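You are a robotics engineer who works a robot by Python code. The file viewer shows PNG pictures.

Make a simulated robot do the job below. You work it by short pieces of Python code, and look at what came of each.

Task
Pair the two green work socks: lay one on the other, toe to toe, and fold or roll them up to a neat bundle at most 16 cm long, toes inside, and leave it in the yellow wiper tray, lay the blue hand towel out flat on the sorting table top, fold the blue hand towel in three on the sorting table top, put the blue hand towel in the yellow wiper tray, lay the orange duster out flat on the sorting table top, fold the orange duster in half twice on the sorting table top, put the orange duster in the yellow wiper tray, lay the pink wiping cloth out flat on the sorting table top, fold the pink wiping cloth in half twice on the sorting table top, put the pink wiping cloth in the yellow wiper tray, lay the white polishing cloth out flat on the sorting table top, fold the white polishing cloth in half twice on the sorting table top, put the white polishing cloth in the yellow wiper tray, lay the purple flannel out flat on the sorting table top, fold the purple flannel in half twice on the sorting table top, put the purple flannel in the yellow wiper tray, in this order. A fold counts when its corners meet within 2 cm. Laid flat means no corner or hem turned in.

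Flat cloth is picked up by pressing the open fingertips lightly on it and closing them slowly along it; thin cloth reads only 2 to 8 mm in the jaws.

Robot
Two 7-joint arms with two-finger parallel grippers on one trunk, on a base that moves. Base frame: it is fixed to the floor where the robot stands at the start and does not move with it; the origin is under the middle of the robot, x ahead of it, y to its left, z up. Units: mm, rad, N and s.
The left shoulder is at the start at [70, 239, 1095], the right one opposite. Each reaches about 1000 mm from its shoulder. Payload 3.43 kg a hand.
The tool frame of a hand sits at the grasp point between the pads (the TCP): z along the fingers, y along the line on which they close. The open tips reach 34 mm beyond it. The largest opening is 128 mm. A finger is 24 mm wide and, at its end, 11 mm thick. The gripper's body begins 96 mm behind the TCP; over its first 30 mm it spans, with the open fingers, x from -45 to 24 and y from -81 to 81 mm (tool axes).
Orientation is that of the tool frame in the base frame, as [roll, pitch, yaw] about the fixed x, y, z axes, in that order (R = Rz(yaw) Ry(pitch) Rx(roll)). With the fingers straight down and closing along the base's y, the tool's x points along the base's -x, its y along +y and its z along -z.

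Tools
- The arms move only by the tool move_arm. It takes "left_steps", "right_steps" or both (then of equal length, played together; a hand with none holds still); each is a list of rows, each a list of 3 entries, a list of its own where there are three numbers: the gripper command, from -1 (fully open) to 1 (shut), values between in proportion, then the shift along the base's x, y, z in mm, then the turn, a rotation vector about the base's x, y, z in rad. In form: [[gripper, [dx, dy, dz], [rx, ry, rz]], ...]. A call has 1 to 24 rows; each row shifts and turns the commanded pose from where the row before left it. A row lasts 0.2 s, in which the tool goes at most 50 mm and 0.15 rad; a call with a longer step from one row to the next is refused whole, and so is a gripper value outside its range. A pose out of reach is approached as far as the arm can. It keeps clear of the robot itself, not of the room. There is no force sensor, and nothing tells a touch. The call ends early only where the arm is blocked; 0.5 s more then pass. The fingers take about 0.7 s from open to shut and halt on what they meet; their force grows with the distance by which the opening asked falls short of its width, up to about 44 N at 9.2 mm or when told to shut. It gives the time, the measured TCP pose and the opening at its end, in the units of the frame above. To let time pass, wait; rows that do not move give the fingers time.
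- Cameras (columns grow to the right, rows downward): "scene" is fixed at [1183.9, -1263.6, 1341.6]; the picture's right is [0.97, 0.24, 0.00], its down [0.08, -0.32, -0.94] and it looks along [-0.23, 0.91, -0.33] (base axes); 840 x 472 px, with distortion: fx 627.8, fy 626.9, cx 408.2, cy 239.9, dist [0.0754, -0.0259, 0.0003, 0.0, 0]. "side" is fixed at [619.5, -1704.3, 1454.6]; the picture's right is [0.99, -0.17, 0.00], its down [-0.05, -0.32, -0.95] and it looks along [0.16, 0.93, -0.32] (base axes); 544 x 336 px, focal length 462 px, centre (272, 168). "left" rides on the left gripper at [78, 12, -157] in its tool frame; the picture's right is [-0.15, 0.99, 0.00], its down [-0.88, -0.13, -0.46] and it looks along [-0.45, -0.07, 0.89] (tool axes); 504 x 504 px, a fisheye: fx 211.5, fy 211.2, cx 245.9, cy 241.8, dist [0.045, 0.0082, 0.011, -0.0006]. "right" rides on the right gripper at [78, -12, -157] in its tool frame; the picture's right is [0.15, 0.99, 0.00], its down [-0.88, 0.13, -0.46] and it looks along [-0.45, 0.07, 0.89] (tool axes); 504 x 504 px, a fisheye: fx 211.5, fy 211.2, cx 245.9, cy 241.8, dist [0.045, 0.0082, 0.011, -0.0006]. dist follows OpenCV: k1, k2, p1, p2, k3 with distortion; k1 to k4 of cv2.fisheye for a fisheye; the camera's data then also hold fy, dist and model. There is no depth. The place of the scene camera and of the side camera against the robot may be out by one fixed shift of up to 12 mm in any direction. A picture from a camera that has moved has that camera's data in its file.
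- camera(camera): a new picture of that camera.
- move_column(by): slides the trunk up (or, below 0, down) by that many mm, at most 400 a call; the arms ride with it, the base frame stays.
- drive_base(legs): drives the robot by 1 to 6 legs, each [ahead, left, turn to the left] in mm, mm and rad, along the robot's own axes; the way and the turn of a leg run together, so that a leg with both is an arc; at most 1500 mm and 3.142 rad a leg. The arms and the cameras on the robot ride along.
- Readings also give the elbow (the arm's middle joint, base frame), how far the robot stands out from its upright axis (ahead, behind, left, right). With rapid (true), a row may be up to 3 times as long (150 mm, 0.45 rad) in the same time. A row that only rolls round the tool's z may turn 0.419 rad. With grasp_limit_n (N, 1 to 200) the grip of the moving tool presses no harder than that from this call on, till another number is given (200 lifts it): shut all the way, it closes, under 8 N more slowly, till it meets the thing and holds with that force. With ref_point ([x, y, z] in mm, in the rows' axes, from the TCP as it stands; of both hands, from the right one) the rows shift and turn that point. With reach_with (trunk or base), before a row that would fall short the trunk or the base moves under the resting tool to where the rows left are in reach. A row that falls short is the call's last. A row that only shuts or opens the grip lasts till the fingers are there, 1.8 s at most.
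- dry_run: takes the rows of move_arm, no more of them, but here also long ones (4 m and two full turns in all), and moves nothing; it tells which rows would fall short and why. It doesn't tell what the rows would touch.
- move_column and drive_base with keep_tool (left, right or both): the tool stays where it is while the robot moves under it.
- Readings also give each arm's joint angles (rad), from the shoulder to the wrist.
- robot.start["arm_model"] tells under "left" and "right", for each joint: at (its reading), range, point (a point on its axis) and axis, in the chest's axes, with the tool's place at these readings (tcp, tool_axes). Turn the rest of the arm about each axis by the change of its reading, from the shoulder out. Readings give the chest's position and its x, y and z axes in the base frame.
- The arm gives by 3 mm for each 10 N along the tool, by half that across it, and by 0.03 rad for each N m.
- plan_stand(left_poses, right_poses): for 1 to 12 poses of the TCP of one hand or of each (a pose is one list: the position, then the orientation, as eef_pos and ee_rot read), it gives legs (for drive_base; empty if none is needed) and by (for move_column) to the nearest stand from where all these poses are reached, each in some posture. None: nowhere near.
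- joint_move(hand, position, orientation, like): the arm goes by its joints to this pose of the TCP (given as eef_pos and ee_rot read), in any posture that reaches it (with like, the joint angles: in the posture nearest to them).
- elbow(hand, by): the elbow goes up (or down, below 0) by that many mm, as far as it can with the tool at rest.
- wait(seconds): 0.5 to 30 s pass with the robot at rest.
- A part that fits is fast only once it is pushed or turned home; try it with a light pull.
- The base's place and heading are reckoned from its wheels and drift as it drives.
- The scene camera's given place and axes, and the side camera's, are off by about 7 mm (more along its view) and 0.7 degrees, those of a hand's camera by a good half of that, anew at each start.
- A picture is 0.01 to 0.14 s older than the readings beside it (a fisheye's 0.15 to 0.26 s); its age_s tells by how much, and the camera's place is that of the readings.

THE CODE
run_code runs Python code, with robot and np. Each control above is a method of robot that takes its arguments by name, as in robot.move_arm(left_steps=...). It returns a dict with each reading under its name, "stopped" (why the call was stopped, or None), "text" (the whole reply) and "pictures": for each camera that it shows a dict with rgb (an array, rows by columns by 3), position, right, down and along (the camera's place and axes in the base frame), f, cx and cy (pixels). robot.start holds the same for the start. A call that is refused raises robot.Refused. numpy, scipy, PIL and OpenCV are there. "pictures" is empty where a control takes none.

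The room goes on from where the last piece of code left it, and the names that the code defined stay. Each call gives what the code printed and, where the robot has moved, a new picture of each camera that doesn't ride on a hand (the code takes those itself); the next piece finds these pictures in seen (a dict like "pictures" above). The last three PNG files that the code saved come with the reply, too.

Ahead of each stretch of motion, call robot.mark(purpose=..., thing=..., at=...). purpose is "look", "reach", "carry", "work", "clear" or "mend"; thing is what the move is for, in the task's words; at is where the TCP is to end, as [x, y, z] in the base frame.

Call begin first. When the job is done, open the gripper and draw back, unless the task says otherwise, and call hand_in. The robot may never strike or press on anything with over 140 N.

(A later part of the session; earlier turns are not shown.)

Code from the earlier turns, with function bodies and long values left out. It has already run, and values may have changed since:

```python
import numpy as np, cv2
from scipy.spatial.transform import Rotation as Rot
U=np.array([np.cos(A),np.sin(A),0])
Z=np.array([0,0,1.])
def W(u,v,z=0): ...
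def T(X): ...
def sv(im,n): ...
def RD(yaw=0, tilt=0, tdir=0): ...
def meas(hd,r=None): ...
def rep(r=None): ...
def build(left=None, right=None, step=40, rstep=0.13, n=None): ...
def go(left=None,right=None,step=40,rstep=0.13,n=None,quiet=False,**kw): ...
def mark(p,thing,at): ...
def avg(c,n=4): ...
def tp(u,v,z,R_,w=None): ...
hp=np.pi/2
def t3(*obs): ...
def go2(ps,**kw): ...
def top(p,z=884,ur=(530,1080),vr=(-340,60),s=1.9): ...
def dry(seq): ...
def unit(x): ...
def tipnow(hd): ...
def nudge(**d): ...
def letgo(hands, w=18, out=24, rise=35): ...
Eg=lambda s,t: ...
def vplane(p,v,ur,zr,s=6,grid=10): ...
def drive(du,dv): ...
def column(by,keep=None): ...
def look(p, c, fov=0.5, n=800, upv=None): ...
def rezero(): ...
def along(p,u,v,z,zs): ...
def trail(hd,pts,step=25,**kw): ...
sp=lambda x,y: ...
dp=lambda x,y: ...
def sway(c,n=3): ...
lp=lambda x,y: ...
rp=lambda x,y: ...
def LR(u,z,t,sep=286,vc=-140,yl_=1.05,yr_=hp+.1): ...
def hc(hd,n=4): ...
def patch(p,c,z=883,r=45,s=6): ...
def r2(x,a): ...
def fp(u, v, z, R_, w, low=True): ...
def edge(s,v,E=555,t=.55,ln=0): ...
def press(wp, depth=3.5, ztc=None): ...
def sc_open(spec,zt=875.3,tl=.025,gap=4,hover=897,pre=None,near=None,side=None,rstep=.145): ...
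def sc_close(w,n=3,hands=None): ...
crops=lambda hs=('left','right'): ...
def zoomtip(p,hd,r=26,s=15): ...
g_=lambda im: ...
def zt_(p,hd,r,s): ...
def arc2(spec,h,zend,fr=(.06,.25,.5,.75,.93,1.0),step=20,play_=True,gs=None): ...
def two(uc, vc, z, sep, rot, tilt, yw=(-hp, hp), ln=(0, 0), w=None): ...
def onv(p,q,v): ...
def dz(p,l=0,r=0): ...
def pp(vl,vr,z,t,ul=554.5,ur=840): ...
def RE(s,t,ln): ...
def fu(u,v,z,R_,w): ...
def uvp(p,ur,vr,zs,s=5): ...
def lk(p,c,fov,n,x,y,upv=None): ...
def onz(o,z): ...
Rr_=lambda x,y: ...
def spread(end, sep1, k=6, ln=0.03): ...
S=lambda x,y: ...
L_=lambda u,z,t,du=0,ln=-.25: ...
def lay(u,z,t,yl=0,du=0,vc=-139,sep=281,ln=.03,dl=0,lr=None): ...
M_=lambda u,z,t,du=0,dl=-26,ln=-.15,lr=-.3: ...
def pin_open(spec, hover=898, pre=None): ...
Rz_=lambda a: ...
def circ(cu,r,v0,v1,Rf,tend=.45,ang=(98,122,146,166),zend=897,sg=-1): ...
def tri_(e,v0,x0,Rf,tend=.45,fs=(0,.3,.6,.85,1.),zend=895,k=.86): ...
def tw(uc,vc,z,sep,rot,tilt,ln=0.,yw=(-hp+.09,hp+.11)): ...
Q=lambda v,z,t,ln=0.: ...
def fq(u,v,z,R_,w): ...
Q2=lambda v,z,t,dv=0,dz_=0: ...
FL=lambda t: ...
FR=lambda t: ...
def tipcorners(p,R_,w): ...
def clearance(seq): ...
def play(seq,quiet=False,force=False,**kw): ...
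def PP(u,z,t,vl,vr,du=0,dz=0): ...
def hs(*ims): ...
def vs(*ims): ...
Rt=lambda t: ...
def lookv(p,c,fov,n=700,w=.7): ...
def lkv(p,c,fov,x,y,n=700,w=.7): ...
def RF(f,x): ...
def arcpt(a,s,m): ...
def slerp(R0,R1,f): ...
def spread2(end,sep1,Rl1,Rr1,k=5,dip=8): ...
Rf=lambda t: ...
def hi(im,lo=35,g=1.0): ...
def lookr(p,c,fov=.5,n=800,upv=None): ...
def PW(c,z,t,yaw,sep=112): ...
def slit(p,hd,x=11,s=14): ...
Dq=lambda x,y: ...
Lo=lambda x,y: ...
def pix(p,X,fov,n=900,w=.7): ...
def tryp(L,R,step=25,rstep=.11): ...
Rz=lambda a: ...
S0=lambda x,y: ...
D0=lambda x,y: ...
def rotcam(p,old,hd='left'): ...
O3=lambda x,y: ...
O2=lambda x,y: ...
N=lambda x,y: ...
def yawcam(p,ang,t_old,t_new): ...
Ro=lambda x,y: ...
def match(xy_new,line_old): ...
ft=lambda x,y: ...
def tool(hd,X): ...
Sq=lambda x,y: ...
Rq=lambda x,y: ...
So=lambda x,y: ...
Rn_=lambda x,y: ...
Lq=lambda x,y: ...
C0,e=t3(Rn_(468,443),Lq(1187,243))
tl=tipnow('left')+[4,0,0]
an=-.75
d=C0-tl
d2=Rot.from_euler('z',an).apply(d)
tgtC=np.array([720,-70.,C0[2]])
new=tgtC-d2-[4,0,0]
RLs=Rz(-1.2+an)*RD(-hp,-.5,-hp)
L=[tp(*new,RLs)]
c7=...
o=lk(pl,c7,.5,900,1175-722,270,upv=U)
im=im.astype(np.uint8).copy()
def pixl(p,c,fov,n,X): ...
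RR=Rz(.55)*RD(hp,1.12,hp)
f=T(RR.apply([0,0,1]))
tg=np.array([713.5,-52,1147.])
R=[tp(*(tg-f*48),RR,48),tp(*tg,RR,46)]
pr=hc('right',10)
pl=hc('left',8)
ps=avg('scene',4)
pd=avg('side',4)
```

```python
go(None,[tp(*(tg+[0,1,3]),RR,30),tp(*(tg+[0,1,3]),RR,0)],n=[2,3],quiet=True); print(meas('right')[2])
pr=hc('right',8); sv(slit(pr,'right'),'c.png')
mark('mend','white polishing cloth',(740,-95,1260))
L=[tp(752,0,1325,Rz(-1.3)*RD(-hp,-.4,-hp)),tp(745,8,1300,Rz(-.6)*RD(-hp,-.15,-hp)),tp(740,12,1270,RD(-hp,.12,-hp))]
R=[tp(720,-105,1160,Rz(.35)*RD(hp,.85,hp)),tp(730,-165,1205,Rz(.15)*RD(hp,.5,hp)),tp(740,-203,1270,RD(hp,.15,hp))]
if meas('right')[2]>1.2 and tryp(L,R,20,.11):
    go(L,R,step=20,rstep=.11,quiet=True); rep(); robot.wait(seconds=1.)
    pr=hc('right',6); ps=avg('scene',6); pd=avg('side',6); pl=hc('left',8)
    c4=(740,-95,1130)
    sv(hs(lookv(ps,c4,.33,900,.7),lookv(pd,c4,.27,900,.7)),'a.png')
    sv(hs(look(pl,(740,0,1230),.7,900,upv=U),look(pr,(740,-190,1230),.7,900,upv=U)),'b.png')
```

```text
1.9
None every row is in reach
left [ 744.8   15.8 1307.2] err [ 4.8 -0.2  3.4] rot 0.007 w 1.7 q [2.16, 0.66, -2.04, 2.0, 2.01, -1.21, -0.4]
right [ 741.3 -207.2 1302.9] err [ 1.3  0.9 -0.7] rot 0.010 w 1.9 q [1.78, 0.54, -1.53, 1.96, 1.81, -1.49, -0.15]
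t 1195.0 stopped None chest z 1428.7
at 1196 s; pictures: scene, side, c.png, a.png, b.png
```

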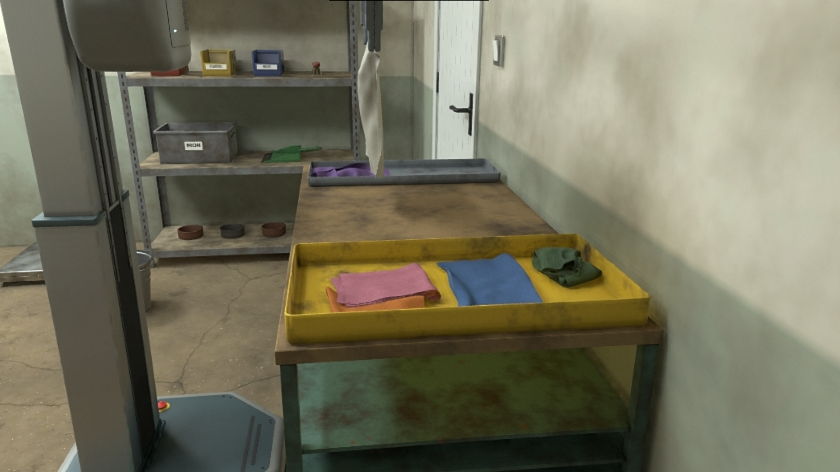

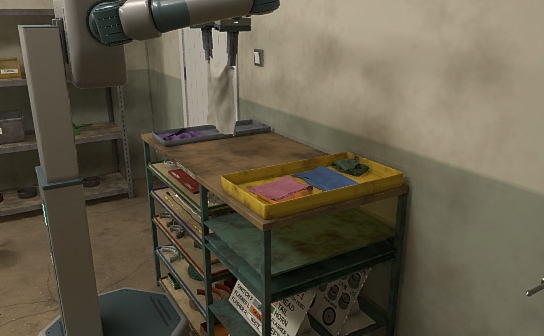

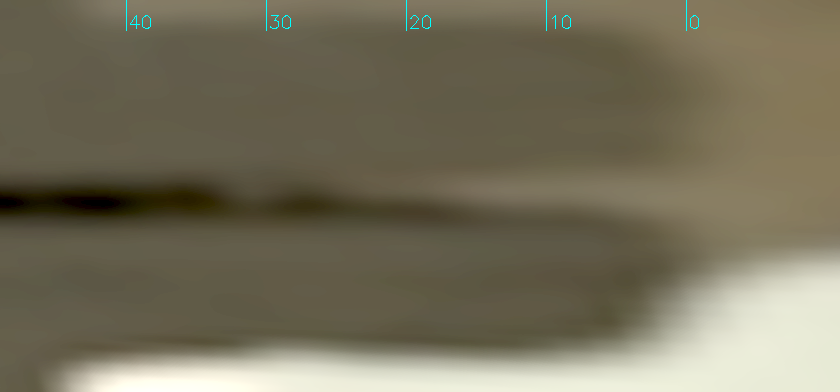

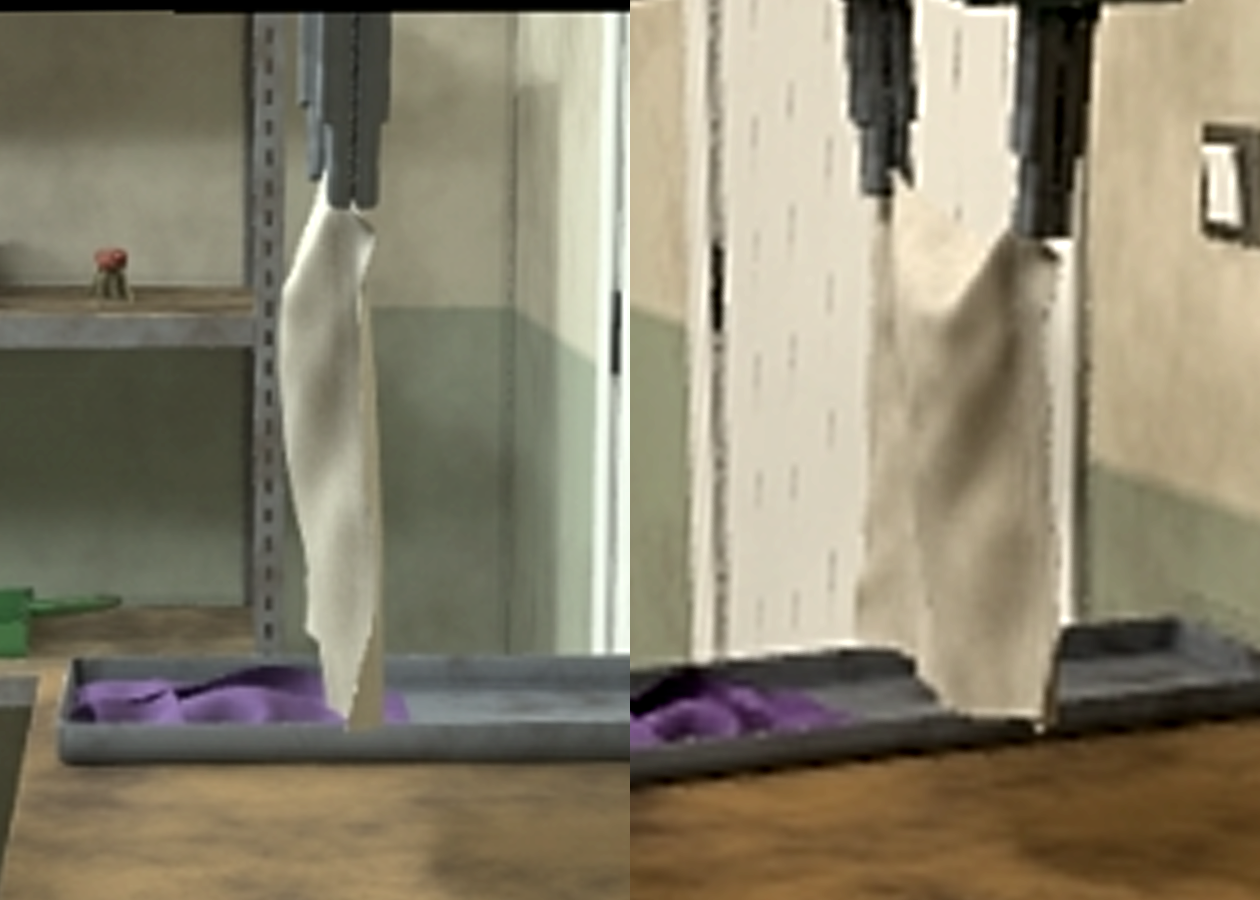

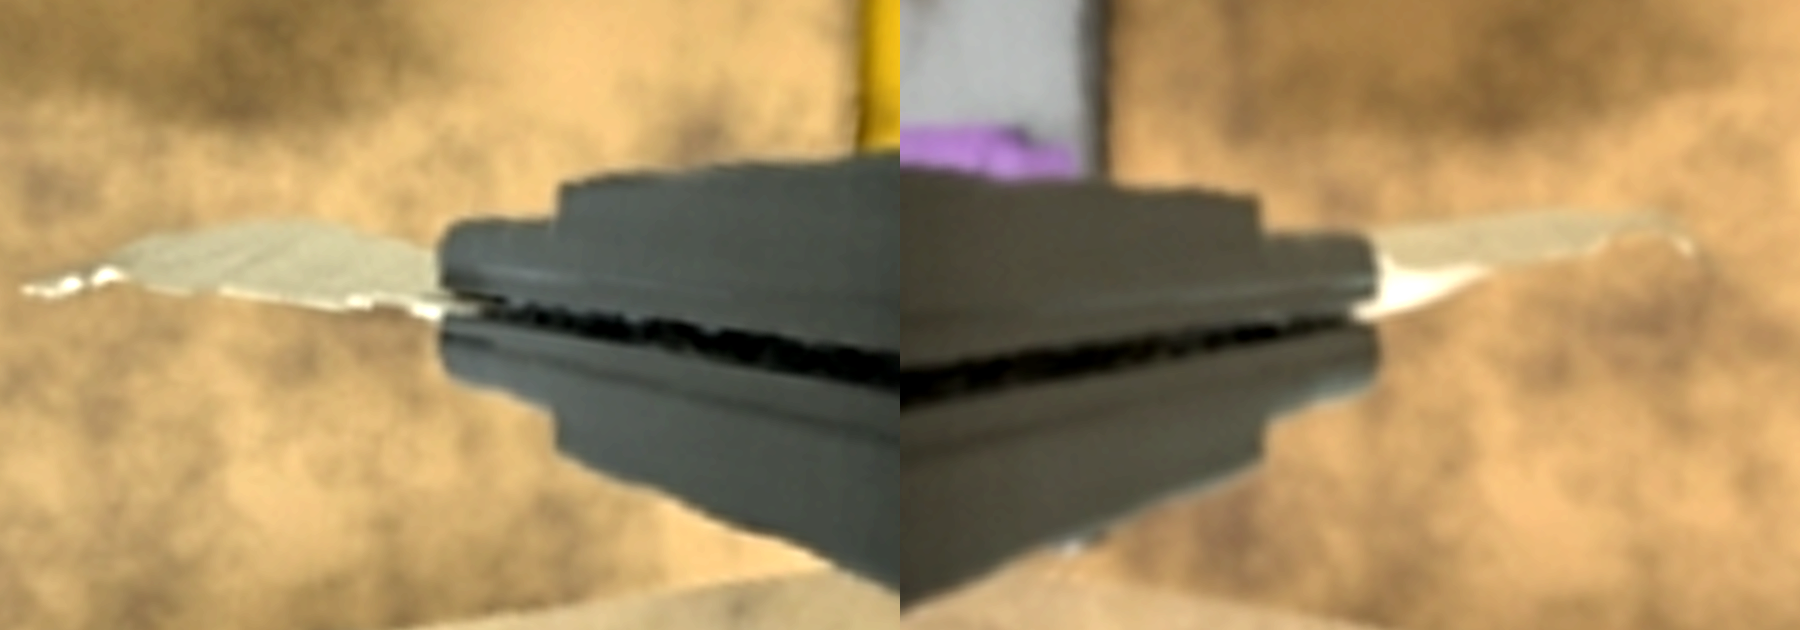

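```python
def PS(c,z,t,yaw,sep=238,ll=.12,lr=.3):
    # pair of hands; yaw 0: left hand at +v. t>0: fingers point toward the pair's forward direction
    d=np.array([-np.sin(yaw),np.cos(yaw)]); c=np.array(c,float); Ry=Rz(yaw)
    return [tp(*(c+d*sep/2),z,Ry*RE(1,t,ll)),tp(*(c-d*sep/2),z,Ry*RE(-1,t,lr))]
uc=659
for sg in (1,-1):
    yw=sg*hp; s_=sg   # forward is +v for CCW
    ps_=[PS((715,-55),1245,0,yw/3,228),PS((685,-10),1215,0,yw*2/3,234),PS((uc,35),1185,0,yw),PS((uc,-115),1035,.25*s_,yw),PS((uc,-270),897,.6*s_,yw),PS((uc,-130),1025,0,yw),PS((uc,0),897,-.5*s_,yw)]
    print(sg); tryp([p[0] for p in ps_],[p[1] for p in ps_],25,.12)
```

```text
1
None left hand would fall short: row 6, 7, 8, 9, 10, 11, 12, 13, 16 (row 6: joint 4 at its end (1 is at the shoulder); short by 25.0 mm and 0.157 rad; another posture of the arm reaches the last pose; with reach_with the robot looks for a place from which the rows 
-1
None left hand would fall short: row 15, 16, 17 (row 15: joint 2 at its end (1 is at the shoulder); short by 8.0 mm and 0.017 rad; another posture of the arm reaches the last pose; with reach_with the robot looks for a place from which the rows are in reach)
right
at 1196 s; pictures: scene, side
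```

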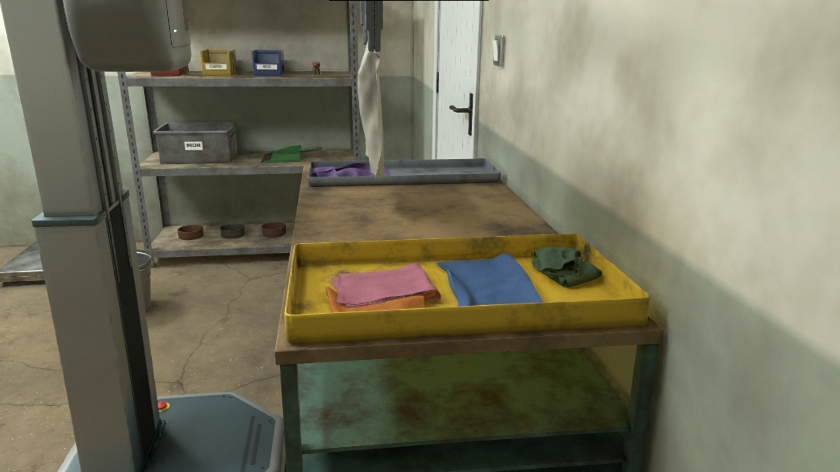

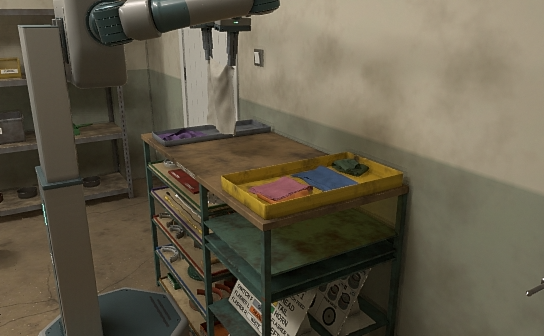

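```python
def test(ps_,step=25,rstep=.12):
    sq=build([p[0] for p in ps_],[p[1] for p in ps_],step,rstep); t=dry(sq); return clearance(sq),t
yw=-hp
for v0,lr,te in ((80,.2,.45),(110,.2,.5),(110,.28,.5),(60,.15,.4)):
    k=dict(lr=lr,ll=.1)
    ps_=[PS((715,-40),1245,0,yw/3,228,**k),PS((685,30),1215,0,yw*2/3,234,**k),PS((uc,v0),1185,0,yw,**k),PS((uc,v0-150),1035,-.2,yw,**k),PS((uc,v0-300),897,-te,yw,**k),PS((uc,v0-165),1025,0,yw,**k),PS((uc,v0-35),897,.5,yw,**k)]
    c_,t=test(ps_); print(v0,lr,te,c_,t.replace('with reach_with the robot looks for a place from which the rows are in reach',''))
```

```text
80 0.2 0.45 None right hand would fall short: row 24 (row 24: the arm would meet the robot's body; short by 44.0 mm and 0.105 rad; no clear posture reaches the last pose from here; it does with the base 0.0 mm ahead and 100.0 to the left; it does with the tool turned by [0.244, 0.454, -0.105] rad about the base axes; )
110 0.2 0.5 None right hand would fall short: row 23, 24 (row 23: the arm would meet the robot's body; short by 14.0 mm and 0.035 rad; no clear posture reaches the last pose from here; it does with the base 0.0 mm ahead and 100.0 to the left; it does with the tool turned by [0.244, 0.454, -0.105] rad about the base axes; )
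110 0.28 0.5 None right hand would fall short: row 8, 23, 24 (row 8: joint 2 at its end (1 is at the shoulder); short by 8.0 mm and 0.035 rad; no clear posture reaches the last pose from here; it does with the base 0.0 mm ahead and 100.0 to the left; it does with the tool turned by [0.262, 0.454, -0.07] rad about the base axes; )
60 0.15 0.4 None right hand would fall short: row 24 (row 24: the arm would meet the robot's body; short by 27.0 mm and 0.07 rad; no clear posture reaches the last pose from here; it does with the base 71.0 mm ahead and 71.0 to the left; it does with the tool turned by [0.122, 0.227, -0.052] rad about the base axes; )
at 1196 s; pictures: scene, side
```

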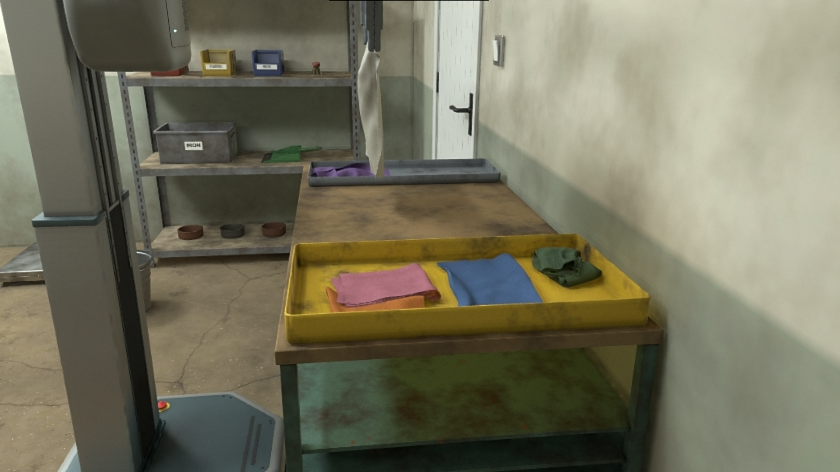

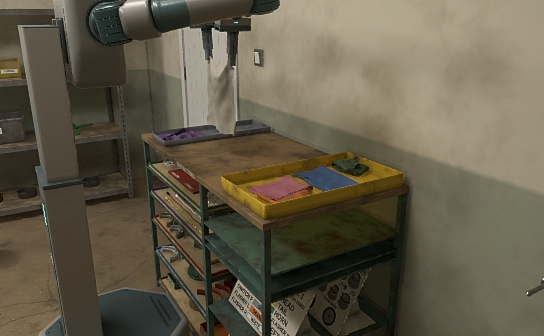

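```python
for v0,lr,lre,te,tf in ((35,.2,.1,.42,.45),(25,.2,.12,.38,.45),(15,.2,.15,.35,.45),(45,.2,.05,.45,.45)):
    k=dict(lr=lr,ll=.1)
    ps_=[PS((715,-55),1245,0,yw/3,228,**k),PS((685,-10),1215,0,yw*2/3,234,**k),PS((uc,v0),1185,0,yw,**k),PS((uc,v0-150),1035,-.2,yw,**k),PS((uc,v0-300),897,-te,yw,**k),PS((uc,v0-165),1025,0,yw,**k),PS((uc,v0-35),897,tf,yw,lr=lre,ll=.1)]
    c_,t=test(ps_); print(v0,lr,te,c_,t.replace('with reach_with the robot looks for a place from which the rows are in reach','')[:200])
```

```text
35 0.2 0.42 None left hand would fall short: row 16 (row 16: the arm would meet the robot's body; short by 14.0 mm and 0.017 rad; another posture of the arm reaches the last pose; )
25 0.2 0.38 None left hand would fall short: row 16 (row 16: the arm would meet the robot's body; short by 14.0 mm and 0.017 rad; another posture of the arm reaches the last pose; )
right hand would fall short: row 13
15 0.2 0.35 None left hand would fall short: row 16 (row 16: joint 2 at its end (1 is at the shoulder); short by 16.0 mm and 0.017 rad; another posture of the arm reaches the last pose; )
right hand would fall short: 
45 0.2 0.45 None left hand would fall short: row 16 (row 16: joint 2 at its end (1 is at the shoulder); short by 12.0 mm and 0.017 rad; another posture of the arm reaches the last pose; )
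at 1196 s; pictures: scene, side
```

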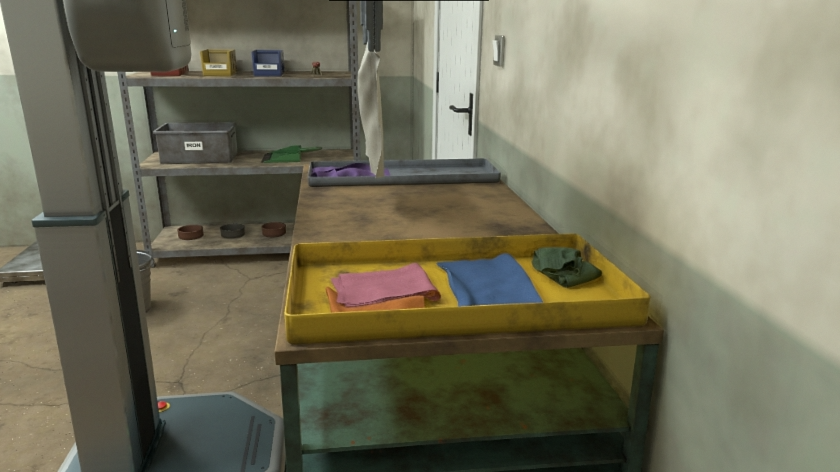

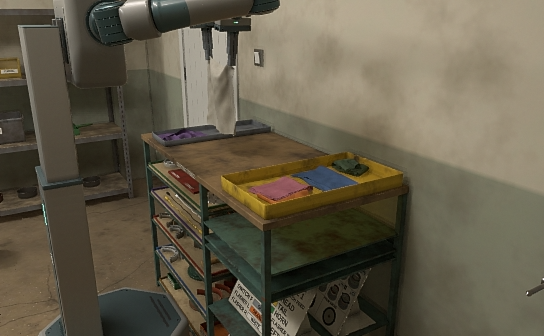

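```python
for v0,lr,lre,te,tf,ln_ in ((52,.2,.03,.36,.45,295),(48,.2,.05,.33,.45,292),(58,.2,.0,.4,.45,295)):
    k=dict(lr=lr,ll=.1)
    ps_=[PS((715,-50),1245,0,yw/3,228,**k),PS((685,0),1215,0,yw*2/3,234,**k),PS((uc,v0),1185,0,yw,**k),PS((uc,v0-150),1035,-.2,yw,**k),PS((uc,v0-ln_),895,-te,yw,**k),PS((uc,v0-165),1025,0,yw,**k),PS((uc,v0-30),897,tf,yw,lr=lre,ll=.1)]
    c_,t=test(ps_); print(v0,lr,te,c_,t.replace('with reach_with the robot looks for a place from which the rows are in reach','')[:200])
```

```text
52 0.2 0.36 None right hand would fall short: row 24 (row 24: the arm would meet the robot's body; short by 9.0 mm and 0.017 rad; the last pose is in reach with the trunk moved by -50.0 mm; )
48 0.2 0.33 None right hand would fall short: row 24 (row 24: the arm would meet the robot's body; short by 8.0 mm and 0.017 rad; the last pose is in reach with the trunk moved by -50.0 mm; )
58 0.2 0.4 None right hand would fall short: row 24 (row 24: the arm would meet the robot's body; short by 12.0 mm and 0.035 rad; the last pose is in reach with the trunk moved by -100.0 mm; )
at 1196 s; pictures: scene, side
```

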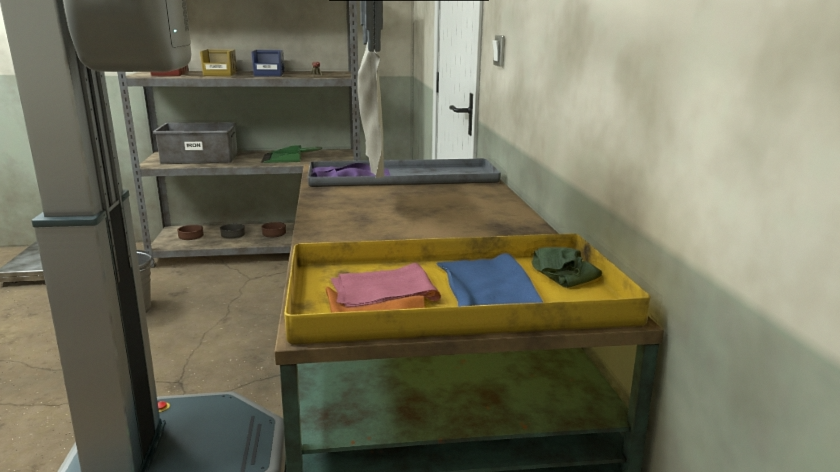

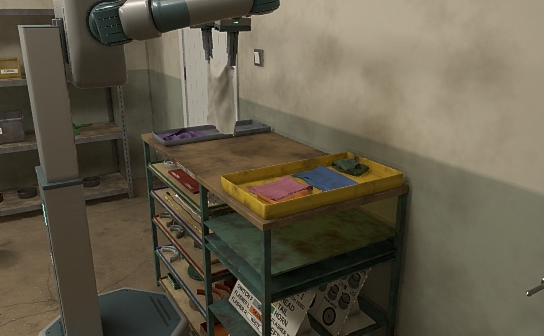

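```python
for uc,v0,lr,lre,te,tf in ((715,40,.22,.15,.4,.45),(715,55,.22,.15,.42,.45),(700,45,.2,.1,.38,.45),(735,50,.25,.2,.42,.45)):
    k=dict(lr=lr,ll=.08)
    ps_=[PS((732,-55),1245,0,yw/3,228,**k),PS((724,-5),1215,0,yw*2/3,234,**k),PS((uc,v0),1185,0,yw,**k),PS((uc,v0-150),1035,-.2,yw,**k),PS((uc,v0-298),895,-te,yw,**k),PS((uc,v0-165),1025,0,yw,**k),PS((uc,v0-32),897,tf,yw,lr=lre,ll=.08),PS((uc,v0),900,.3,yw,lr=lre,ll=.08)]
    c_,t=test(ps_); print(uc,v0,c_,t.replace('with reach_with the robot looks for a place from which the rows are in reach','')[:200])
```

```text
715 40 None left hand would fall short: row 15 (row 15: joint 2 at its end (1 is at the shoulder); short by 35.0 mm and 0.035 rad; another posture of the arm reaches the last pose; )
715 55 None left hand would fall short: row 15 (row 15: joint 2 at its end (1 is at the shoulder); short by 31.0 mm and 0.035 rad; another posture of the arm reaches the last pose; )
right hand would fall short: 
700 45 None left hand would fall short: row 15 (row 15: joint 2 at its end (1 is at the shoulder); short by 20.0 mm and 0.017 rad; another posture of the arm reaches the last pose; )
735 50 None left hand would fall short: row 15 (row 15: joint 2 at its end (1 is at the shoulder); short by 47.0 mm and 0.052 rad; another posture of the arm reaches the last pose; )
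right hand would fall short:
at 1196 s; pictures: scene, side
```

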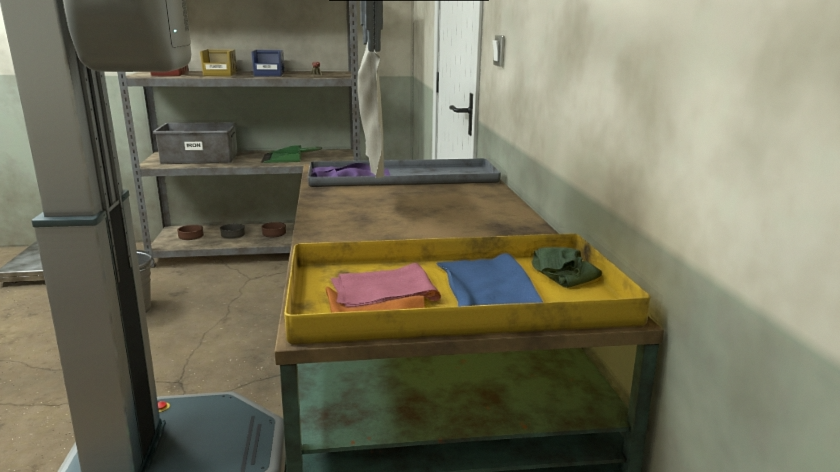

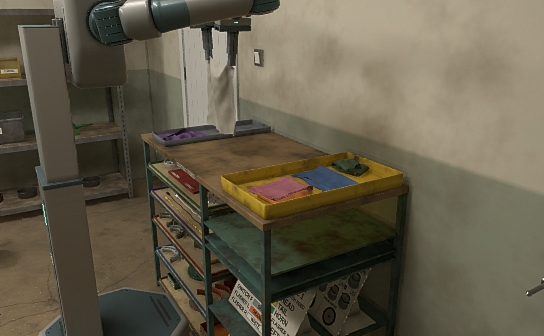

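```python
uc=659; v0=20; k=dict(lr=.22,ll=.08)
ps1=[PS((715,-65),1245,0,yw/3,230,**k),PS((685,-20),1215,0,yw*2/3,236,**k),PS((uc,v0),1185,0,yw,**k),PS((uc,v0-45),1150,-.1,yw,**k),PS((uc,v0-190),1012,-.1,yw,**k)]
ps2=[PS((uc,v0-130),975,.2,yw,lr=.18,ll=.08),PS((uc,v0-52),897,.45,yw,lr=.12,ll=.08),PS((uc,v0-20),900,.25,yw,lr=.1,ll=.08)]
c_,t=test(ps1+ps2); print(c_,t[:400])
if not c_ and 'every row' in t:
    mark('mend','white polishing cloth',(uc,v0-190,1012))
    go2(ps1,step=[25,25,25,16,20],rstep=.11,quiet=True); rep()
    pr=hc('right',6); ps=avg('scene',6); pd=avg('side',6); pl=hc('left',8)
    sv(hs(top(pl,884,(480,860),(-240,80),2.4),top(pr,884,(480,860),(-240,80),2.4)),'a.png')
    sv(hs(look(ps,(660,-100,940),.28,900),look(pd,(660,-100,940),.24,900)),'b.png')
```

```text
None every row is in reach
left [ 785.4 -175.  1049.4] err [ 4.7 -1.6  3.7] rot 0.005 w 1.7 q [1.6, 0.06, -2.02, 1.47, 1.71, -1.25, -1.77]
right [ 534.3 -173.9 1043.8] err [ 1.7 -0.5 -1.2] rot 0.004 w 1.9 q [1.51, 0.16, -2.16, 2.52, 0.81, -1.41, 2.49]
t 1204.2 stopped None chest z 1428.2
at 1204 s; pictures: scene, side, a.png, b.png
```

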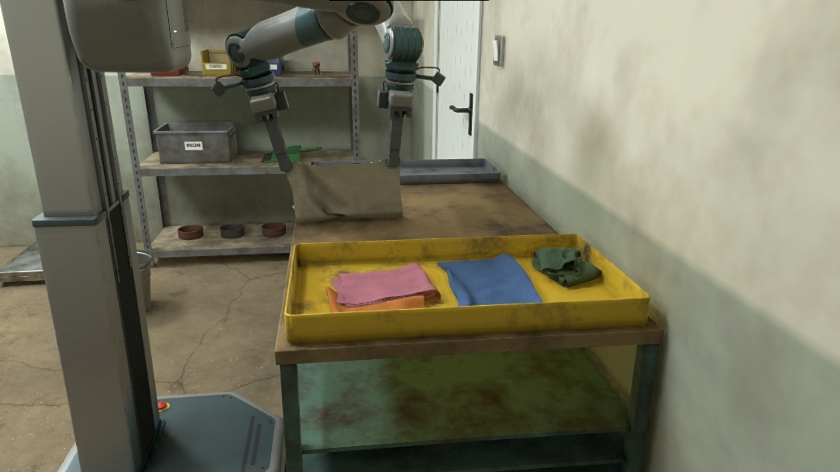

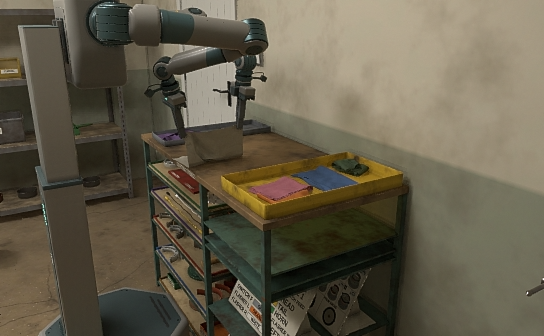

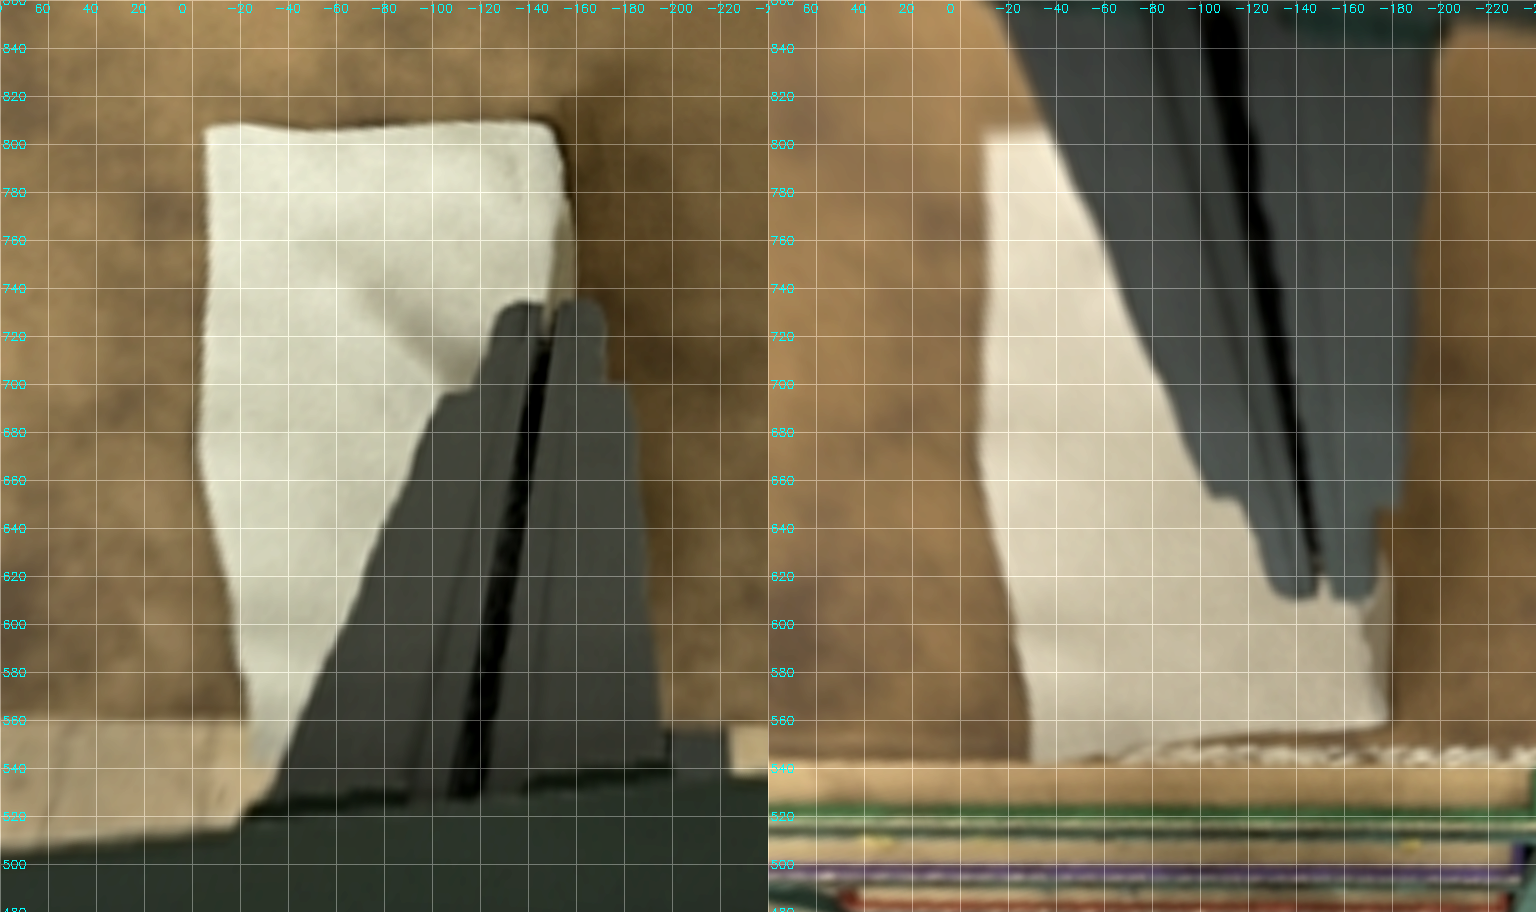

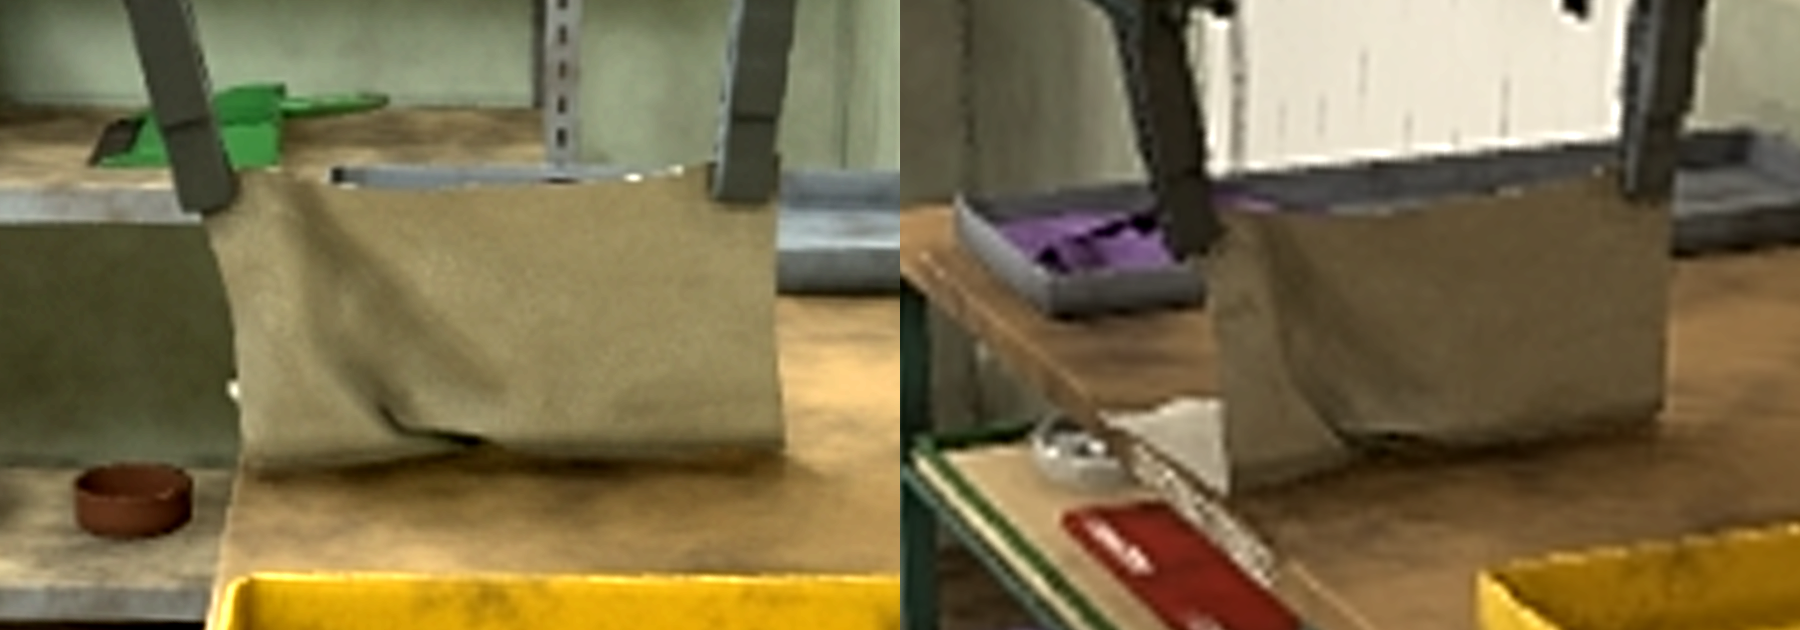

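```python
k=dict(lr=.16,ll=.06,sep=243)
ps1=[PS((661,-210),985,-.15,yw,**k),PS((661,-262),945,-.22,yw,**k)]
c_,t=test(ps1); print(c_,t[:300])
if not c_ and 'every row' in t:
    mark('mend','white polishing cloth',(661,-262,945))
    go2(ps1,step=14,rstep=.08,quiet=True); rep()
    pr=hc('right',6); ps=avg('scene',6); pd=avg('side',6); pl=hc('left',8)
    sv(hs(top(pl,884,(480,860),(-290,30),2.4),top(pr,884,(480,860),(-290,30),2.4)),'a.png')
    sv(hs(look(ps,(660,-180,920),.28,900),look(pd,(660,-150,920),.24,900)),'b.png')
```

```text
None right hand would fall short: row 1, 3 (row 1: joint 4 at its end (1 is at the shoulder); short by 25.0 mm and 0.035 rad; another posture of the arm reaches the last pose; with reach_with the robot looks for a place from which the rows are in reach)
at 1204 s; pictures: scene, side
```

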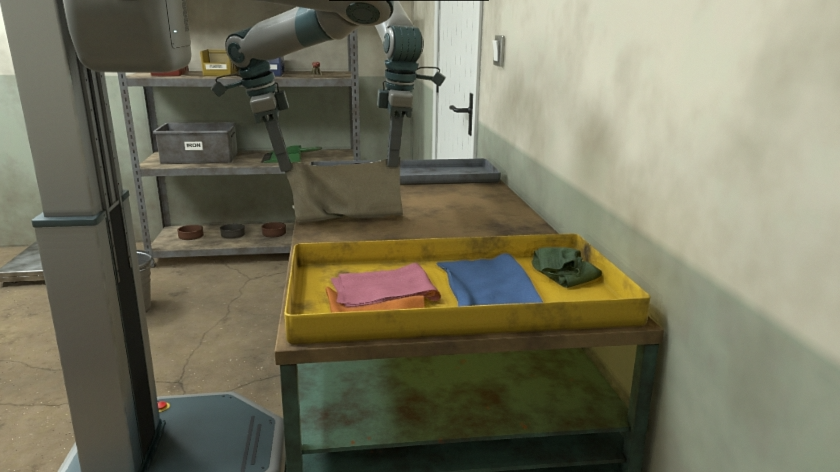

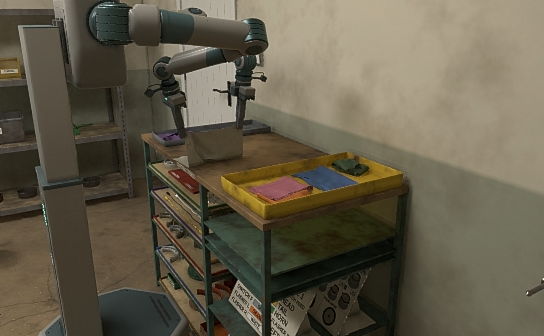

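```python
k=dict(lr=.04,ll=.05,sep=243)
ps1=[PS((664,-176),1006,-.1,yw,lr=.1,ll=.07,sep=241),PS((667,-212),982,-.15,yw,**k),PS((667,-268),935,-.22,yw,**k)]
c_,t=test(ps1); print(c_,t[:300])
if not c_ and 'every row' in t:
    mark('mend','white polishing cloth',(667,-268,935))
    go2(ps1,step=14,rstep=.08,quiet=True); rep()
    pr=hc('right',6); ps=avg('scene',6); pd=avg('side',6); pl=hc('left',8)
    sv(hs(top(pl,884,(480,860),(-290,30),2.4),top(pr,884,(480,860),(-290,30),2.4)),'a.png')
    sv(hs(look(ps,(660,-180,920),.28,900),look(pd,(660,-150,920),.24,900)),'b.png')
```

```text
None every row is in reach
left [ 794.9 -277.6  971.8] err [ 4.7 -2.1  3.7] rot 0.005 w 1.7 q [1.4, -0.28, -2.05, 0.97, 1.66, -1.35, -1.87]
right [ 545.5 -276.7  967.6] err [ 1.3 -1.3 -0.6] rot 0.008 w 1.9 q [1.31, 0.69, -2.18, 2.41, 0.69, -1.06, 1.95]
t 1208.0 stopped None chest z 1429.6
at 1208 s; pictures: scene, side, a.png, b.png
```

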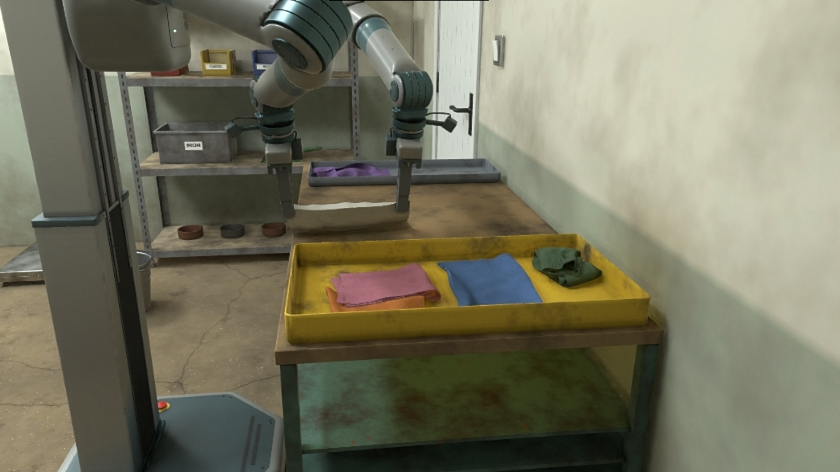

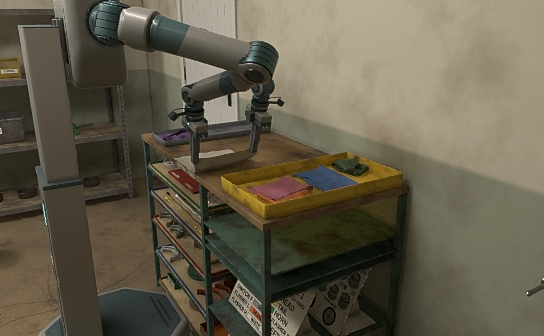

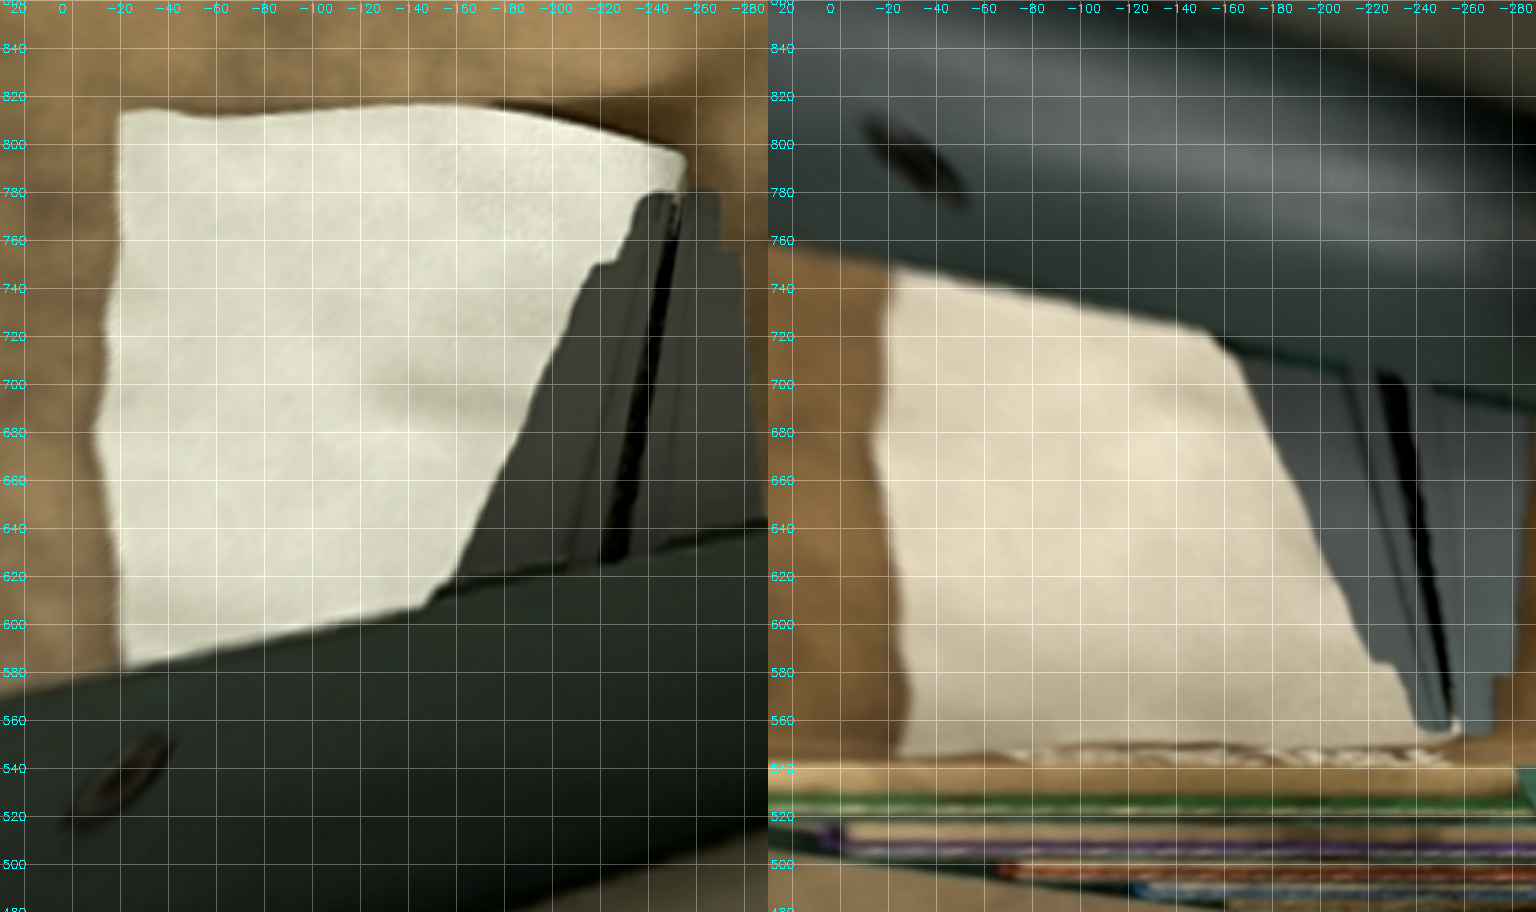

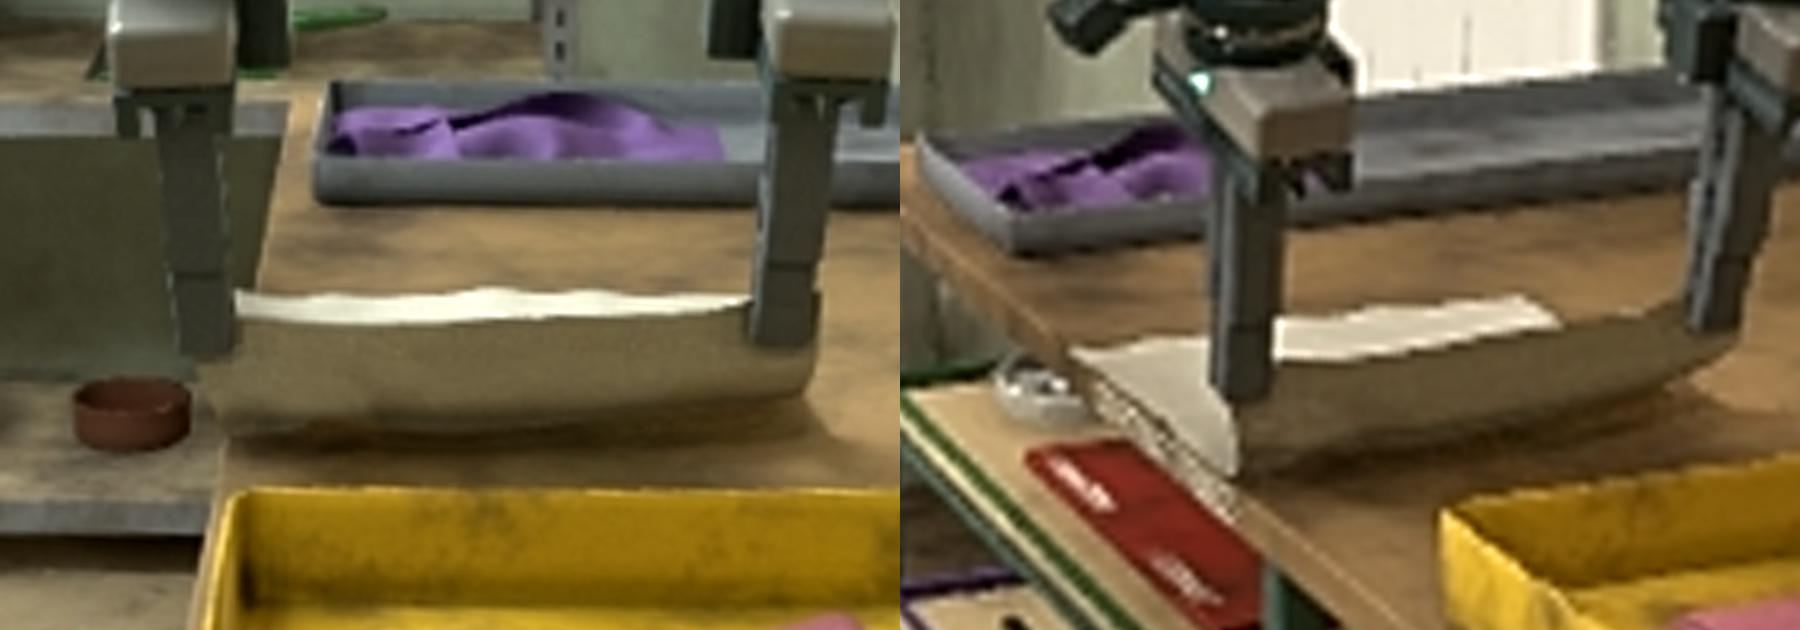

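```python
mark('mend','white polishing cloth',(671,-43,897))
k=dict(lr=.05,ll=.05,sep=243)
ps1=[PS((669,-222),974,-.1,yw,**k),PS((671,-172),1014,.05,yw,**k),PS((671,-125),985,.22,yw,**k),PS((671,-85),942,.38,yw,**k),PS((671,-55),910,.48,yw,**k)]
c_,t=test(ps1+[PS((671,-42),896,.5,yw,**k),PS((671,-8),900,.25,yw,**k)]); print(c_,t[:300])
if not c_ and 'every row' in t:
    go2(ps1,step=[18,18,18,16,12],rstep=.08,quiet=True); rep()
    pr=hc('right',6); ps=avg('scene',6); pd=avg('side',6); pl=hc('left',8)
    sv(hs(top(pl,884,(500,860),(-220,30),2.8),top(pr,884,(500,860),(-220,30),2.8)),'a.png')
    sv(hs(look(ps,(670,-100,900),.26,900),look(pd,(660,-100,900),.22,900)),'b.png')
```

```text
None every row is in reach
left [798.8 -40.9 943.6] err [ 4.8 -1.6  3.5] rot 0.005 w 1.7 q [1.28, 0.6, -1.88, 1.57, 1.68, -0.74, -2.28]
right [548.6 -37.1 939.6] err [ 0.6  2.2 -0.5] rot 0.009 w 1.9 q [1.22, -0.31, -2.07, 1.6, 1.38, -1.66, 2.04]
t 1213.4 stopped None chest z 1429.2
at 1213 s; pictures: scene, side, a.png, b.png
```

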